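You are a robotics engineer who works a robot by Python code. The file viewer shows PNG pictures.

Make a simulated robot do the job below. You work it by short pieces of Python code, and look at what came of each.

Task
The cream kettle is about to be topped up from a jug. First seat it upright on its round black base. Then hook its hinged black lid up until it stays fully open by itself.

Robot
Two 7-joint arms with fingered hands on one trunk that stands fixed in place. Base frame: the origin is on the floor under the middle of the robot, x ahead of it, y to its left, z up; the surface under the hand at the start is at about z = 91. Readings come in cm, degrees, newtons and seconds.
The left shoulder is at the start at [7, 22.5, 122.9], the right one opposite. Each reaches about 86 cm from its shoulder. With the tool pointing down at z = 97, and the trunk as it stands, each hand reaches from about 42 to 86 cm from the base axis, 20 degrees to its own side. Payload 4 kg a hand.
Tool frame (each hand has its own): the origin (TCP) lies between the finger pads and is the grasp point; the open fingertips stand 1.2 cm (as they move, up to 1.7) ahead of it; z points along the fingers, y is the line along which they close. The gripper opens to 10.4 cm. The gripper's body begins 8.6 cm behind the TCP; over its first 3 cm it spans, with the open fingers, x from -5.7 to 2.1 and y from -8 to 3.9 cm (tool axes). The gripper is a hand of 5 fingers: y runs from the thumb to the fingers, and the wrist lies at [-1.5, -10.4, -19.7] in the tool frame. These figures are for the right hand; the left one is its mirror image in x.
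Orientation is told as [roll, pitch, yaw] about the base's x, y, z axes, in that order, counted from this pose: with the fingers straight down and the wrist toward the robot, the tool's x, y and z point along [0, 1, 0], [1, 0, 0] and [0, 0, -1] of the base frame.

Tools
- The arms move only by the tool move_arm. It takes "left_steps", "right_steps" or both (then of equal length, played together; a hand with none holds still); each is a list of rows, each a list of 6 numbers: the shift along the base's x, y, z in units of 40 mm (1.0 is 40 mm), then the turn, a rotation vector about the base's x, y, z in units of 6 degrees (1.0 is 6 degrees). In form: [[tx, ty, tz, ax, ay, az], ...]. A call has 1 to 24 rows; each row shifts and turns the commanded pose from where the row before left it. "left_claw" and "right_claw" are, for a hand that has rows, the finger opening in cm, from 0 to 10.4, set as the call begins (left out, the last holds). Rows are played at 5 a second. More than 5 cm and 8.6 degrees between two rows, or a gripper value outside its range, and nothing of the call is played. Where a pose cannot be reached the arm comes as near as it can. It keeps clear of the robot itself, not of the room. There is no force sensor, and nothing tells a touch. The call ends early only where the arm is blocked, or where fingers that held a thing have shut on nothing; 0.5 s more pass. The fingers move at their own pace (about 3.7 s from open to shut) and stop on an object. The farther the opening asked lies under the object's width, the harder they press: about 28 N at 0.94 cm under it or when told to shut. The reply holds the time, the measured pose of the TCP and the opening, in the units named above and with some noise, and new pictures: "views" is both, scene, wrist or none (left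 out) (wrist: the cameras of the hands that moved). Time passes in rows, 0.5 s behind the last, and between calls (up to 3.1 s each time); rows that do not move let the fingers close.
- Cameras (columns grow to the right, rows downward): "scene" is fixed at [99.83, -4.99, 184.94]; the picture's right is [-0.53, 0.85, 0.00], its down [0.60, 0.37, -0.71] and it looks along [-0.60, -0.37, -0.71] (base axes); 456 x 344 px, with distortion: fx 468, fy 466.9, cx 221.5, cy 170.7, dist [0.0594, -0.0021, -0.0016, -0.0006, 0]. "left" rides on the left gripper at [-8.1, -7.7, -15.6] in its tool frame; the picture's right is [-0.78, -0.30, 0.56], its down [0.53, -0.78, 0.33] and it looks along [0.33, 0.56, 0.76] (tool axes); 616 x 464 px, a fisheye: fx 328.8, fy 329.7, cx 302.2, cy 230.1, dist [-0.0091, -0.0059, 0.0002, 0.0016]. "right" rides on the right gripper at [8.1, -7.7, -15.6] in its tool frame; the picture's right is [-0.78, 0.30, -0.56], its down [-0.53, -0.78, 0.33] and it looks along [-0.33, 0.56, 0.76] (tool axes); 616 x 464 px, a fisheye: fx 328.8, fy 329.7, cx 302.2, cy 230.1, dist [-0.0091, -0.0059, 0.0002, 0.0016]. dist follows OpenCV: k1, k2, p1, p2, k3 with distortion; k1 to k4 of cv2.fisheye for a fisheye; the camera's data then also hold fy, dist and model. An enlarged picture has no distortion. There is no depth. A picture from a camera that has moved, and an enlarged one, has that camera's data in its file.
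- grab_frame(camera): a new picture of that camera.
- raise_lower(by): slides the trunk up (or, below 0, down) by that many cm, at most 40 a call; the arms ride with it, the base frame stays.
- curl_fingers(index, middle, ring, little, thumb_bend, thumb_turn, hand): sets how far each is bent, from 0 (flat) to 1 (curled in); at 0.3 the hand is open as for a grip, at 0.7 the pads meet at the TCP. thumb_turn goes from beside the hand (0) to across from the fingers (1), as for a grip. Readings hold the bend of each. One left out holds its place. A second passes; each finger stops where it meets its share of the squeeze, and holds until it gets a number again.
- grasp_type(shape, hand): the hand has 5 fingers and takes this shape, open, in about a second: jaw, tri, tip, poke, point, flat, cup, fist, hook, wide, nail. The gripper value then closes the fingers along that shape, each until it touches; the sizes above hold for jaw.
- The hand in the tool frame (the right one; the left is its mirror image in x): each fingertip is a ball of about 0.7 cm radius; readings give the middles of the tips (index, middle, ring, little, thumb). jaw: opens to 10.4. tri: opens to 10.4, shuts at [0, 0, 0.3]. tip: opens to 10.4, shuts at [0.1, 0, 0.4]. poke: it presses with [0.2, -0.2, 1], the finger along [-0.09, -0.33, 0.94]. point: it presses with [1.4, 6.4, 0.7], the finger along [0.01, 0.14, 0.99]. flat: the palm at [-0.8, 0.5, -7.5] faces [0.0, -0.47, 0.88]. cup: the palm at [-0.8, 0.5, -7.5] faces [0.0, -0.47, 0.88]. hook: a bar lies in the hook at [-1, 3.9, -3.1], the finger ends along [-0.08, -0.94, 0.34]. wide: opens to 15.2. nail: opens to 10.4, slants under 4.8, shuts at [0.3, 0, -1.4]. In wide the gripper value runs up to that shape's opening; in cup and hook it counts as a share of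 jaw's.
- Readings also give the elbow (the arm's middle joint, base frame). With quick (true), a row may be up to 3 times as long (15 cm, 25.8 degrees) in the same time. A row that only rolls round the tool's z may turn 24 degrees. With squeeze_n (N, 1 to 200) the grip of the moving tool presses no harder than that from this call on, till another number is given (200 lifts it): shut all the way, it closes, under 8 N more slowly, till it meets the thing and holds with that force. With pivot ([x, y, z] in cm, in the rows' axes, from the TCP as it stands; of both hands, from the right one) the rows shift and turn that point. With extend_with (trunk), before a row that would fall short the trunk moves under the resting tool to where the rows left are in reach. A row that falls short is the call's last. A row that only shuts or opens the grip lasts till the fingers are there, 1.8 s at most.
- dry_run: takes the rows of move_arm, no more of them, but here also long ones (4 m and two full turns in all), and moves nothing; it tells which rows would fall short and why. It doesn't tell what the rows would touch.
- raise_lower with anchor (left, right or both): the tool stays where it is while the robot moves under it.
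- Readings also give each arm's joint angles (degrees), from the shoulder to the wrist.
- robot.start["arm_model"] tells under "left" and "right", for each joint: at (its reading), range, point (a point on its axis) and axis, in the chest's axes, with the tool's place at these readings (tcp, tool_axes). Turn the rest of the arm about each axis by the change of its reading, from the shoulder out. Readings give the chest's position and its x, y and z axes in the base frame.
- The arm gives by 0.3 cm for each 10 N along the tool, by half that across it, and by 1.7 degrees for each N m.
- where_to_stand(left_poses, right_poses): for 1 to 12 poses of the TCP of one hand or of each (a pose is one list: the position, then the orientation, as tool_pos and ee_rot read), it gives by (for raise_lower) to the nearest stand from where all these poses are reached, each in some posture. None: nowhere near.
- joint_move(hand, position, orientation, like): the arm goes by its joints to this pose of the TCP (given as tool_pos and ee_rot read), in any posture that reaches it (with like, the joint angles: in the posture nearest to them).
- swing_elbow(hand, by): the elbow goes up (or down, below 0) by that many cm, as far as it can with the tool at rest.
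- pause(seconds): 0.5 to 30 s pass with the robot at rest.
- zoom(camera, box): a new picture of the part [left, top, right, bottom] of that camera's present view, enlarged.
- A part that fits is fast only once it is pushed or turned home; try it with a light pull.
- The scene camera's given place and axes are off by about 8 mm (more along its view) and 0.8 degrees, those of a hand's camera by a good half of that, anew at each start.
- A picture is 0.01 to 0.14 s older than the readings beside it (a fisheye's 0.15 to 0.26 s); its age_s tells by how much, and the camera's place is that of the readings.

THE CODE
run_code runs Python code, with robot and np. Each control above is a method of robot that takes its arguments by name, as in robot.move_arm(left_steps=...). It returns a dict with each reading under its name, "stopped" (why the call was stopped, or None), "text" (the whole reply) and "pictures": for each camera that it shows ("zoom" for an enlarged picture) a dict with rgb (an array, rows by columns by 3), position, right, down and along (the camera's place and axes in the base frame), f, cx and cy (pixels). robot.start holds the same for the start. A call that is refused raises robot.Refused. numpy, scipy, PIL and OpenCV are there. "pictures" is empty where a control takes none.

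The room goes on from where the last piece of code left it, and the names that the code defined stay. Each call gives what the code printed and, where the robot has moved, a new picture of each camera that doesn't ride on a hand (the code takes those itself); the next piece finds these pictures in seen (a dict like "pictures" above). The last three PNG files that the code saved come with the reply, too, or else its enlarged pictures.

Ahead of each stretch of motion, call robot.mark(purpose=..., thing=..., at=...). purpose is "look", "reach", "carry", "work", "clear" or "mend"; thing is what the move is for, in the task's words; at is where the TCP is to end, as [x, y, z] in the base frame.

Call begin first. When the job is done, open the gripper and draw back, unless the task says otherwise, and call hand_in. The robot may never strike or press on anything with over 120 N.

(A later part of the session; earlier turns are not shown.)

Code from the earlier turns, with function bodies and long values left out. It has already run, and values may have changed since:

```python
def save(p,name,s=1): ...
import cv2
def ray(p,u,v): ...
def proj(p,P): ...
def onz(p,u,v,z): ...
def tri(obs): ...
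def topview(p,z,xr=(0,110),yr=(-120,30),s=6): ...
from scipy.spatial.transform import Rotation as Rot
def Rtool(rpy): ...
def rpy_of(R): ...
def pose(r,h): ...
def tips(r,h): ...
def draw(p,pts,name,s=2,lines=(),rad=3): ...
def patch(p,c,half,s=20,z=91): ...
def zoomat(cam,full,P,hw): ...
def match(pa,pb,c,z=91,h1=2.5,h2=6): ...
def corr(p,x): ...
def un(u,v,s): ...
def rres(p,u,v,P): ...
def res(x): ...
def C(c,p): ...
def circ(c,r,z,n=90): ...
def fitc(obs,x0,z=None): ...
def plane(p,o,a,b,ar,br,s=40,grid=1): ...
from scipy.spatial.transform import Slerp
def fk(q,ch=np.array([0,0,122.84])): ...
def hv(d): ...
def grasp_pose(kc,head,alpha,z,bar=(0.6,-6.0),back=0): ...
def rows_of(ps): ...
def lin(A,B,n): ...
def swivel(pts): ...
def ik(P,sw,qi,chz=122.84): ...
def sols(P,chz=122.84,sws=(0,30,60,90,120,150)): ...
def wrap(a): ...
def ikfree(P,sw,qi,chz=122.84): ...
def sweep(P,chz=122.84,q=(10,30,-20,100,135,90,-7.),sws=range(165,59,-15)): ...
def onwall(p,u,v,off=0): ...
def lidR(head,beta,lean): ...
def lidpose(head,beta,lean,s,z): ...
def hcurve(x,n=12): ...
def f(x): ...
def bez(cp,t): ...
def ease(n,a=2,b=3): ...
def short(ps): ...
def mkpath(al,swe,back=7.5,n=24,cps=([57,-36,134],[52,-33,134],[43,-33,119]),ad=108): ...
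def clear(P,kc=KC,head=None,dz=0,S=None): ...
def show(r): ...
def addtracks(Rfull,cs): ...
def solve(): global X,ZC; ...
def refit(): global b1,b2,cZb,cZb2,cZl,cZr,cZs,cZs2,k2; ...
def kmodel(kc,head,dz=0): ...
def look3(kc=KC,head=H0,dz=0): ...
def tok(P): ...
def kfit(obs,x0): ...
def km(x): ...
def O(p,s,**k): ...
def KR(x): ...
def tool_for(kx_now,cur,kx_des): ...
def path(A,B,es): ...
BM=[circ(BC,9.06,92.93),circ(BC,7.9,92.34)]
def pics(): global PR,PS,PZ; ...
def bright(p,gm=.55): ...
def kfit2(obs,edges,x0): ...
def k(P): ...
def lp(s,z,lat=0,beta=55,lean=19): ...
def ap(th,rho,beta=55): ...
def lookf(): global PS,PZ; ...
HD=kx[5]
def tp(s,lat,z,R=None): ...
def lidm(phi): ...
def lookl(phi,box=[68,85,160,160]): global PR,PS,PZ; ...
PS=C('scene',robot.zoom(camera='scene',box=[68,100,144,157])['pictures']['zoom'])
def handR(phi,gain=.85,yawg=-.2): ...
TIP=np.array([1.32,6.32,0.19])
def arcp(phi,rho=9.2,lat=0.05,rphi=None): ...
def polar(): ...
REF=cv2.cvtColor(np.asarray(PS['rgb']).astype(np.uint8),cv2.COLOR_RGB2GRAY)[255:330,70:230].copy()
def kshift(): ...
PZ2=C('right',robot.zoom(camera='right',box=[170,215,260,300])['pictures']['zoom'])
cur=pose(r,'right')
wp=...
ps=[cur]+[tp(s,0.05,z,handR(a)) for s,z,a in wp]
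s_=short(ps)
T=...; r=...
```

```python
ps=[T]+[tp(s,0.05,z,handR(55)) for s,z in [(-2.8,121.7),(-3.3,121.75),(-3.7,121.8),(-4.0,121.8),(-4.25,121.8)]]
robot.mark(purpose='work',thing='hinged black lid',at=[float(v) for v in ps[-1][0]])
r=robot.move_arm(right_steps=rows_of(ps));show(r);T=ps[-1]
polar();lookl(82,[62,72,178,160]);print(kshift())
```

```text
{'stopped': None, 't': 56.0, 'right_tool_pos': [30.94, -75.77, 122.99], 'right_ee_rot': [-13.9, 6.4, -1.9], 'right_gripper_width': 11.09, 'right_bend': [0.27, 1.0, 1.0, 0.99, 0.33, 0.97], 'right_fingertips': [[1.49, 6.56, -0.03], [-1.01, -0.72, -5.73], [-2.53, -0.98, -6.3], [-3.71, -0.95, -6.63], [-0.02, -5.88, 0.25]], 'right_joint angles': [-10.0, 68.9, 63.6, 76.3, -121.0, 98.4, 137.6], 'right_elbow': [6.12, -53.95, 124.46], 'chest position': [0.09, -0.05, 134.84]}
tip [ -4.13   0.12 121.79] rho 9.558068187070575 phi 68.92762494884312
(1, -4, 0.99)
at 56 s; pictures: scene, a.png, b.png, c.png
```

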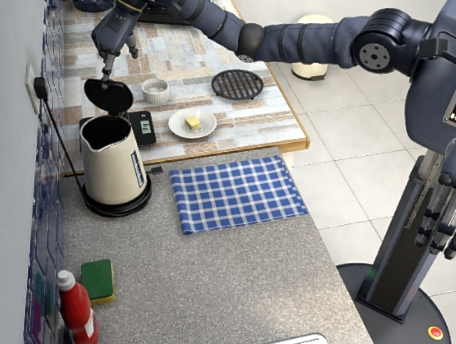

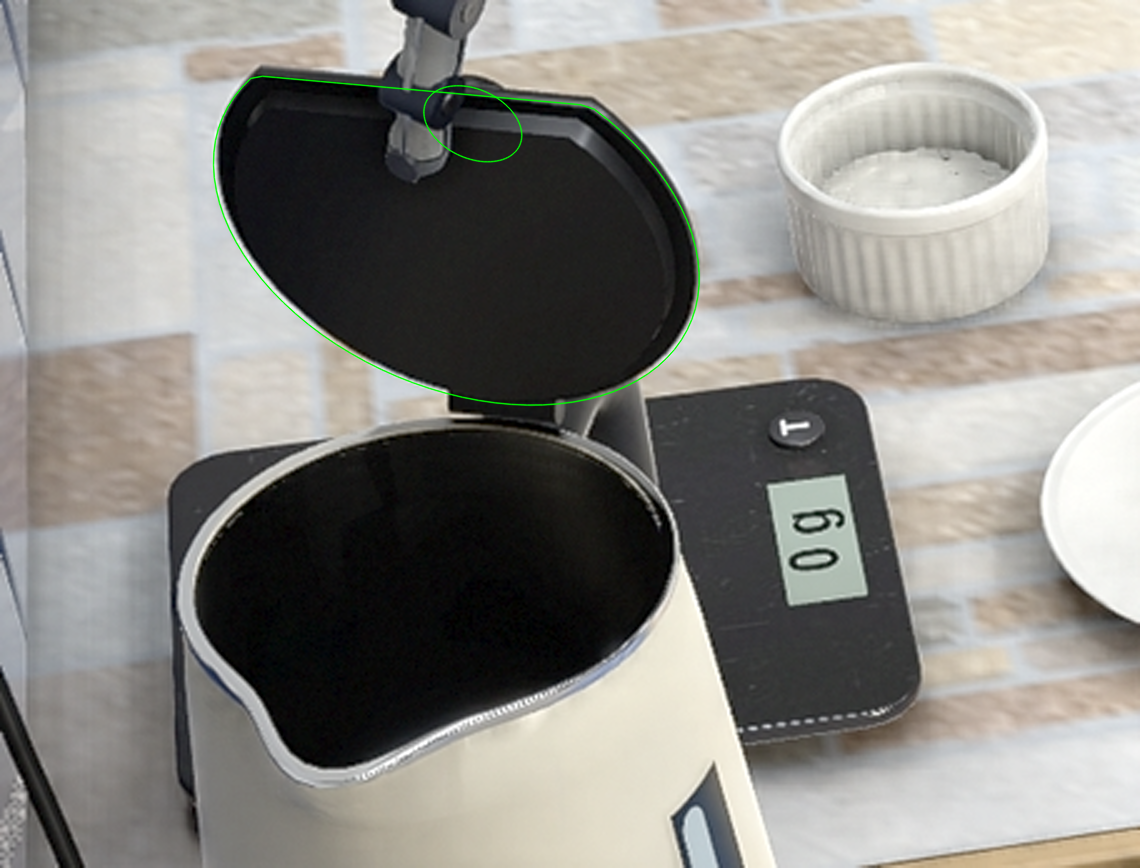

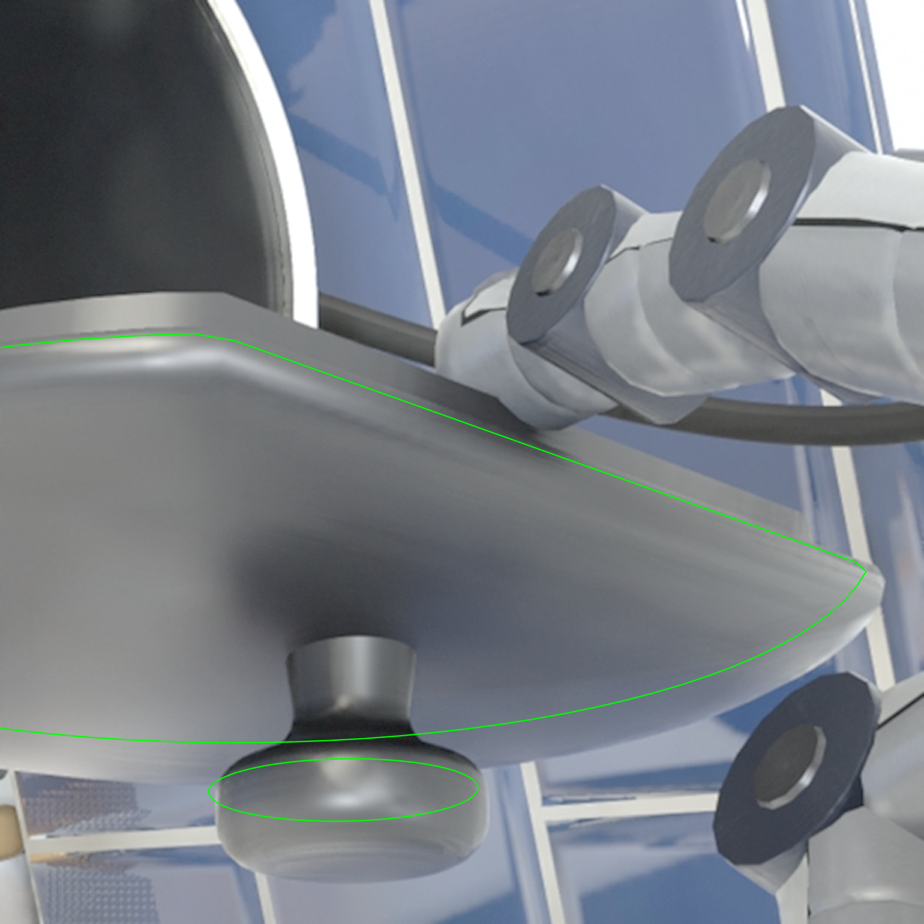

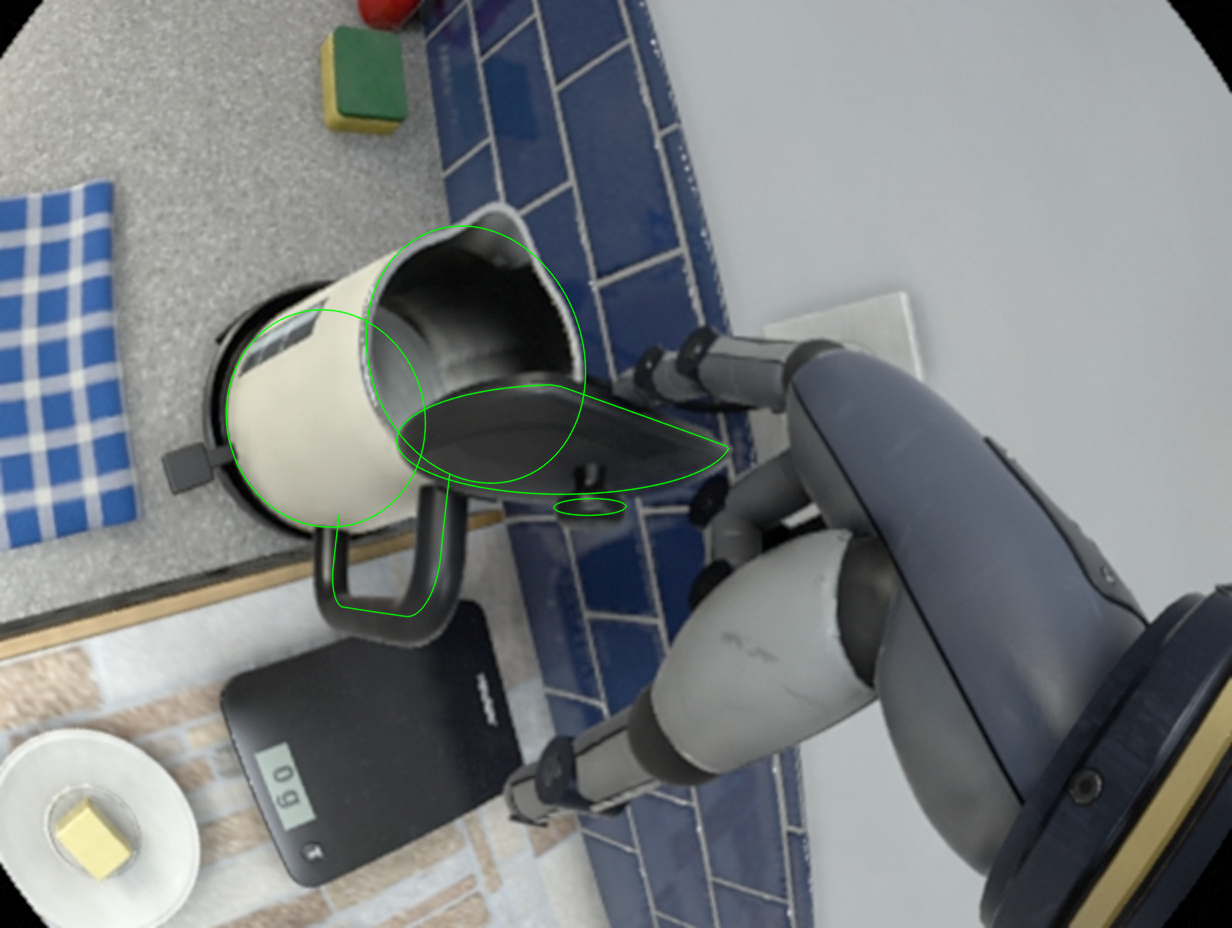

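```python
Rh=handR(55)
ps=[T]+[tp(s,0.05,z,Rh) for s,z in [(-4.0,121.8),(-3.7,121.8),(-3.3,121.85),(-2.7,122.4),(-2.3,123.8)]]
a=ps[-1][0];endp=np.array([28.,-56,133])
ps+=[(bez([a,a+[0,0.5,7],[29,-66,133],endp],e),Rh) for e in ease(10,1,3)]
s_=short(ps);print(s_)
if s_.startswith('every'):
    robot.mark(purpose='clear',thing='hinged black lid',at=[float(v) for v in endp])
    r=robot.move_arm(right_steps=rows_of(ps));show(r)
    if not r['stopped']:
        r=robot.grasp_type(shape='jaw',hand='right');r=robot.pause(seconds=2);show(r)
    PS=C('scene',robot.zoom(camera='scene',box=[62,72,178,160])['pictures']['zoom']);draw(bright(PS,.7),[],'a.png',2.5,lidm(82));print(kshift())
    zs=C('scene',robot.zoom(camera='scene',box=[70,150,172,226])['pictures']['zoom']);draw(bright(zs),[],'b.png',2.5,BM[:1])
    PR=C('right',robot.grab_frame(camera='right')['pictures']['right']);draw(PR,[],'c.png',2)
```

```text
right hand would fall short: row 14, 15 (row 14: joint 6, 7 at its end (1 is at the shoulder); short by 0.7 cm and 0.0 degrees; another posture of the arm reaches the last pose; with extend_
at 56 s; pictures: scene
```

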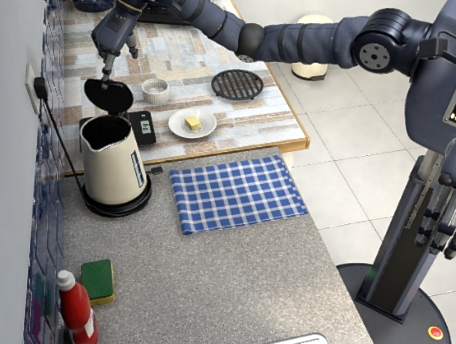

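```python
ps=ps[:6];endp=np.array([31.,-58,133])
Re=Rot.from_euler('z',-15,degrees=True).as_matrix()@Rot.from_rotvec(hv(HD)*np.radians(-12)).as_matrix()@Rh
sl=Slerp([0,1],Rot.from_matrix([Rh,Re]))
ps+=[(bez([a,a+[0,0.5,7],[31,-67,133],endp],e),sl(min(1,e)).as_matrix()) for e in ease(10,1,3)]
s_=short(ps);print(s_);print([k(p[0]+p[1]@TIP).round(1).tolist() for p in ps[5:]])
if s_.startswith('every'):
    robot.mark(purpose='clear',thing='hinged black lid',at=[float(v) for v in endp])
    r=robot.move_arm(right_steps=rows_of(ps));show(r)
    if not r['stopped']:
        r=robot.grasp_type(shape='jaw',hand='right');r=robot.pause(seconds=2);show(r)
    PS=C('scene',robot.zoom(camera='scene',box=[62,72,178,160])['pictures']['zoom']);draw(bright(PS,.7),[],'a.png',2.5,lidm(82));print(kshift())
    zs=C('scene',robot.zoom(camera='scene',box=[70,150,172,226])['pictures']['zoom']);draw(bright(zs),[],'b.png',2.5,BM[:1])
    PR=C('right',robot.grab_frame(camera='right')['pictures']['right']);draw(PR,[],'c.png',2)
```

```text
right hand would fall short: row 13, 14, 15 (row 13: joint 6, 7 at its end (1 is at the shoulder); short by 1.6 cm and 1.0 degrees; another posture of the arm reaches the last pose; with ext
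[[-2.3, 0.1, 123.8], [-2.3, 0.1, 125.1], [-2.1, 0.7, 127.2], [-1.8, 1.8, 128.8], [-1.4, 3.4, 130.1], [-0.9, 5.4, 131.0], [-0.1, 7.8, 131.6], [0.8, 10.4, 131.9], [1.6, 12.5, 132.1], [2.1, 13.9, 132.2], [2.5, 14.6, 132.2]]
at 56 s; pictures: scene
```

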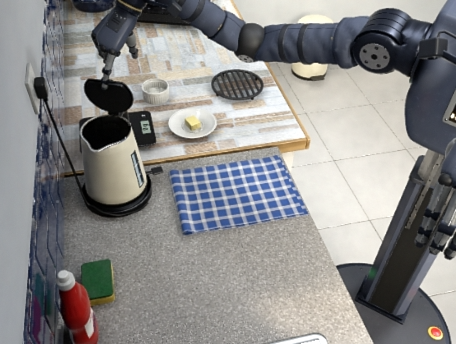

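```python
base=ps[:6];ok=False
for yaw,ln in [(15,15),(25,20),(10,30),(30,0)]:
    Re=Rot.from_euler('z',yaw,degrees=True).as_matrix()@Rot.from_rotvec(hv(HD)*np.radians(-ln)).as_matrix()@Rh
    sl=Slerp([0,1],Rot.from_matrix([Rh,Re]));endp=np.array([27.,-59,132])
    ps=base+[(bez([a,a+[0,0.5,7],[29,-67,132],endp],e),sl(min(1,e)).as_matrix()) for e in ease(10,1,3)]
    s_=short(ps);print(yaw,ln,s_)
    if s_.startswith('every'):ok=True;break
print([k(p[0]+p[1]@TIP).round(1).tolist() for p in ps[5:]])
if ok:
    robot.mark(purpose='clear',thing='hinged black lid',at=[float(v) for v in endp])
    r=robot.move_arm(right_steps=rows_of(ps));show(r)
    if not r['stopped']:
        r=robot.grasp_type(shape='jaw',hand='right');r=robot.pause(seconds=2);show(r)
    PS=C('scene',robot.zoom(camera='scene',box=[62,72,178,160])['pictures']['zoom']);draw(bright(PS,.7),[],'a.png',2.5,lidm(82));print(kshift())
    zs=C('scene',robot.zoom(camera='scene',box=[70,150,172,226])['pictures']['zoom']);draw(bright(zs),[],'b.png',2.5,BM[:1])
    PR=C('right',robot.grab_frame(camera='right')['pictures']['right']);draw(PR,[],'c.png',2)
```

```text
15 15 every row is in reach
[[-2.3, 0.1, 123.8], [-2.2, 0.3, 125.1], [-2.1, 1.3, 127.2], [-2.1, 3.0, 128.7], [-2.0, 5.1, 129.8], [-1.8, 7.7, 130.5], [-1.6, 10.5, 131.0], [-1.3, 13.6, 131.2], [-1.0, 16.0, 131.2], [-0.8, 17.6, 131.3], [-0.7, 18.4, 131.3]]
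{'stopped': None, 't': 59.3, 'right_tool_pos': [26.99, -58.73, 131.83], 'right_ee_rot': [-27.5, -0.1, 12.3], 'right_gripper_width': 10.79, 'right_bend': [0.29, 1.0, 1.0, 0.99, 0.33, 0.97], 'right_fingertips': [[1.33, 6.34, -0.01], [-1.01, -0.72, -5.73], [-2.53, -0.98, -6.3], [-3.71, -0.95, -6.63], [-0.02, -5.88, 0.25]], 'right_joint angles': [-29.4, 61.6, 90.7, 120.4, -103.0, 107.9, 150.9], 'right_elbow': [0.01, -52.55, 123.11], 'chest position': [0.03, -0.06, 134.86]}
{'stopped': None, 't': 62.6, 'right_tool_pos': [26.98, -58.71, 131.85], 'right_ee_rot': [-27.4, -0.1, 12.3], 'right_gripper_width': 9.75, 'right_bend': [0.31, 0.3, 0.3, 0.33, 0.34, 0.97], 'right_fingertips': [[0.67, 5.71, 0.22], [-1.13, 5.92, 0.39], [-2.72, 5.94, 0.08], [-4.2, 5.42, -1.81], [-0.02, -5.88, 0.25]], 'right_joint angles': [-29.3, 61.7, 90.7, 120.3, -103.0, 107.9, 150.8], 'right_elbow': [0.01, -52.55, 123.11], 'chest position': [0.04, -0.08, 134.87]}
(0, 0, 0.99)
at 65 s; pictures: scene, a.png, b.png, c.png
```

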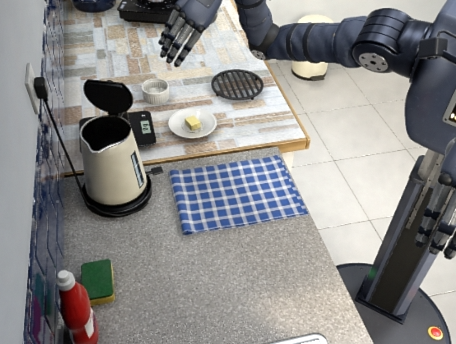

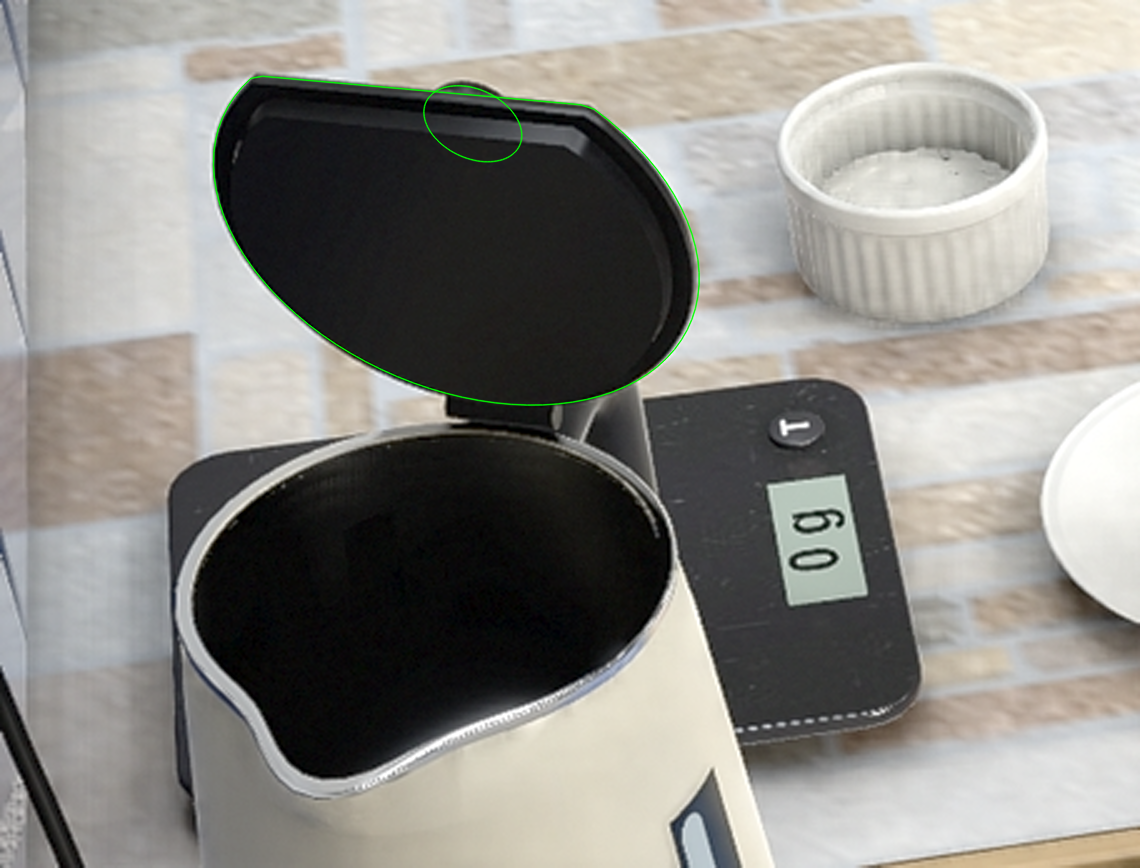

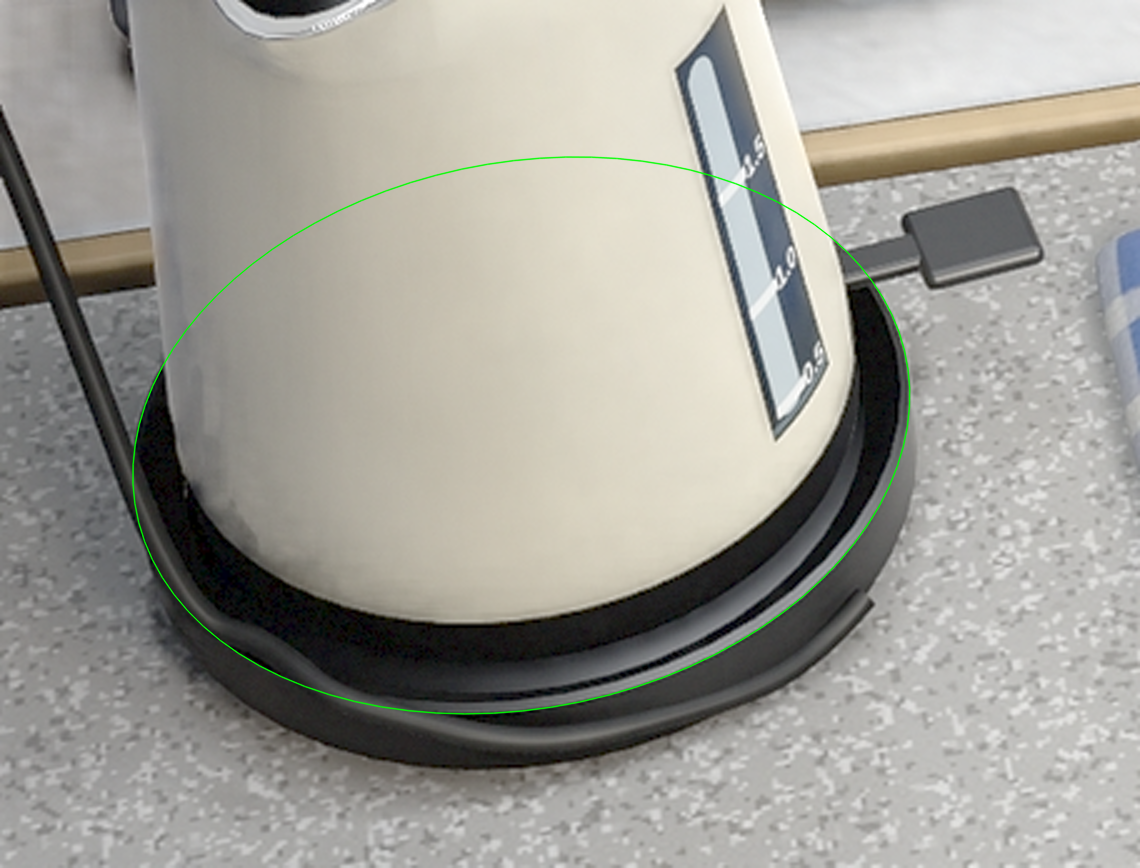

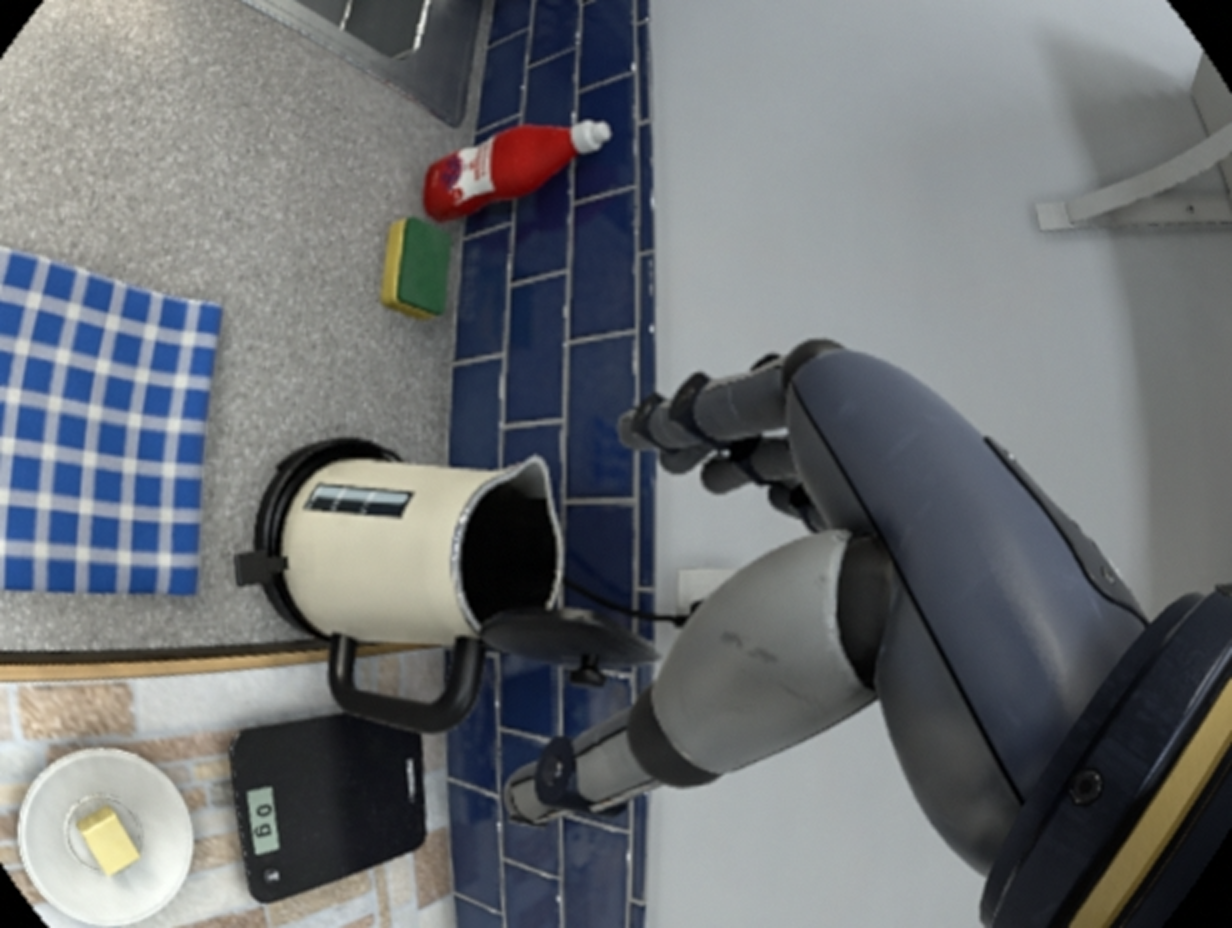

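```python
z=C('right',robot.zoom(camera='right',box=[105,210,225,330])['pictures']['zoom']);draw(bright(z,.5),[],'a.png',2)
```

```text
at 67 s; pictures: a.png
```

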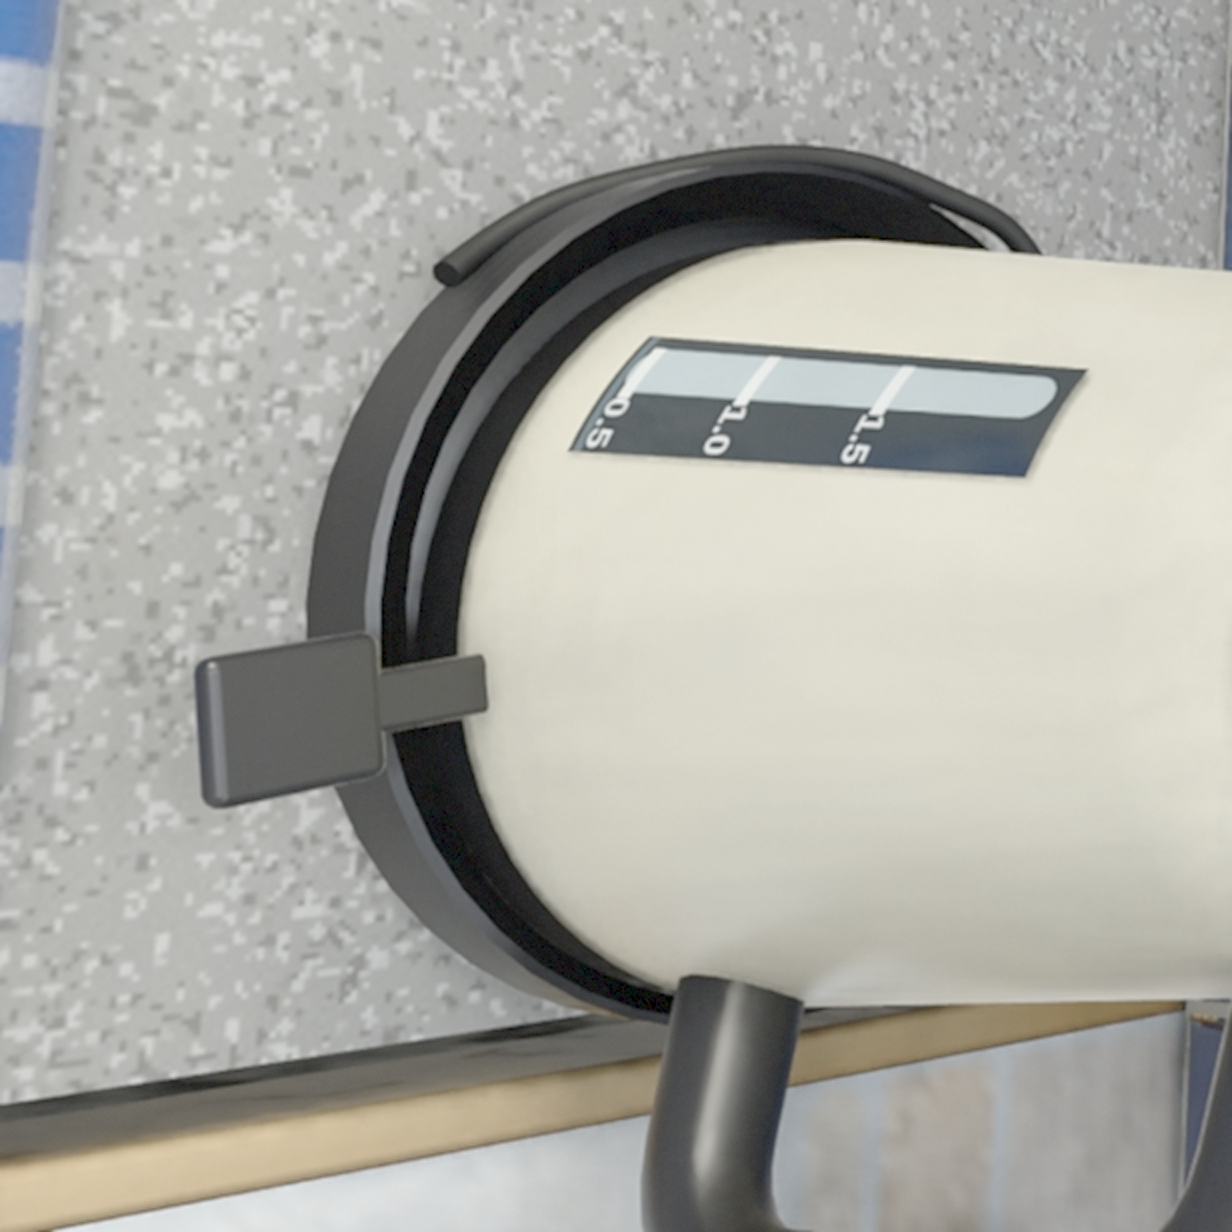

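Request:
hand_in()

```text
Handed in.
```

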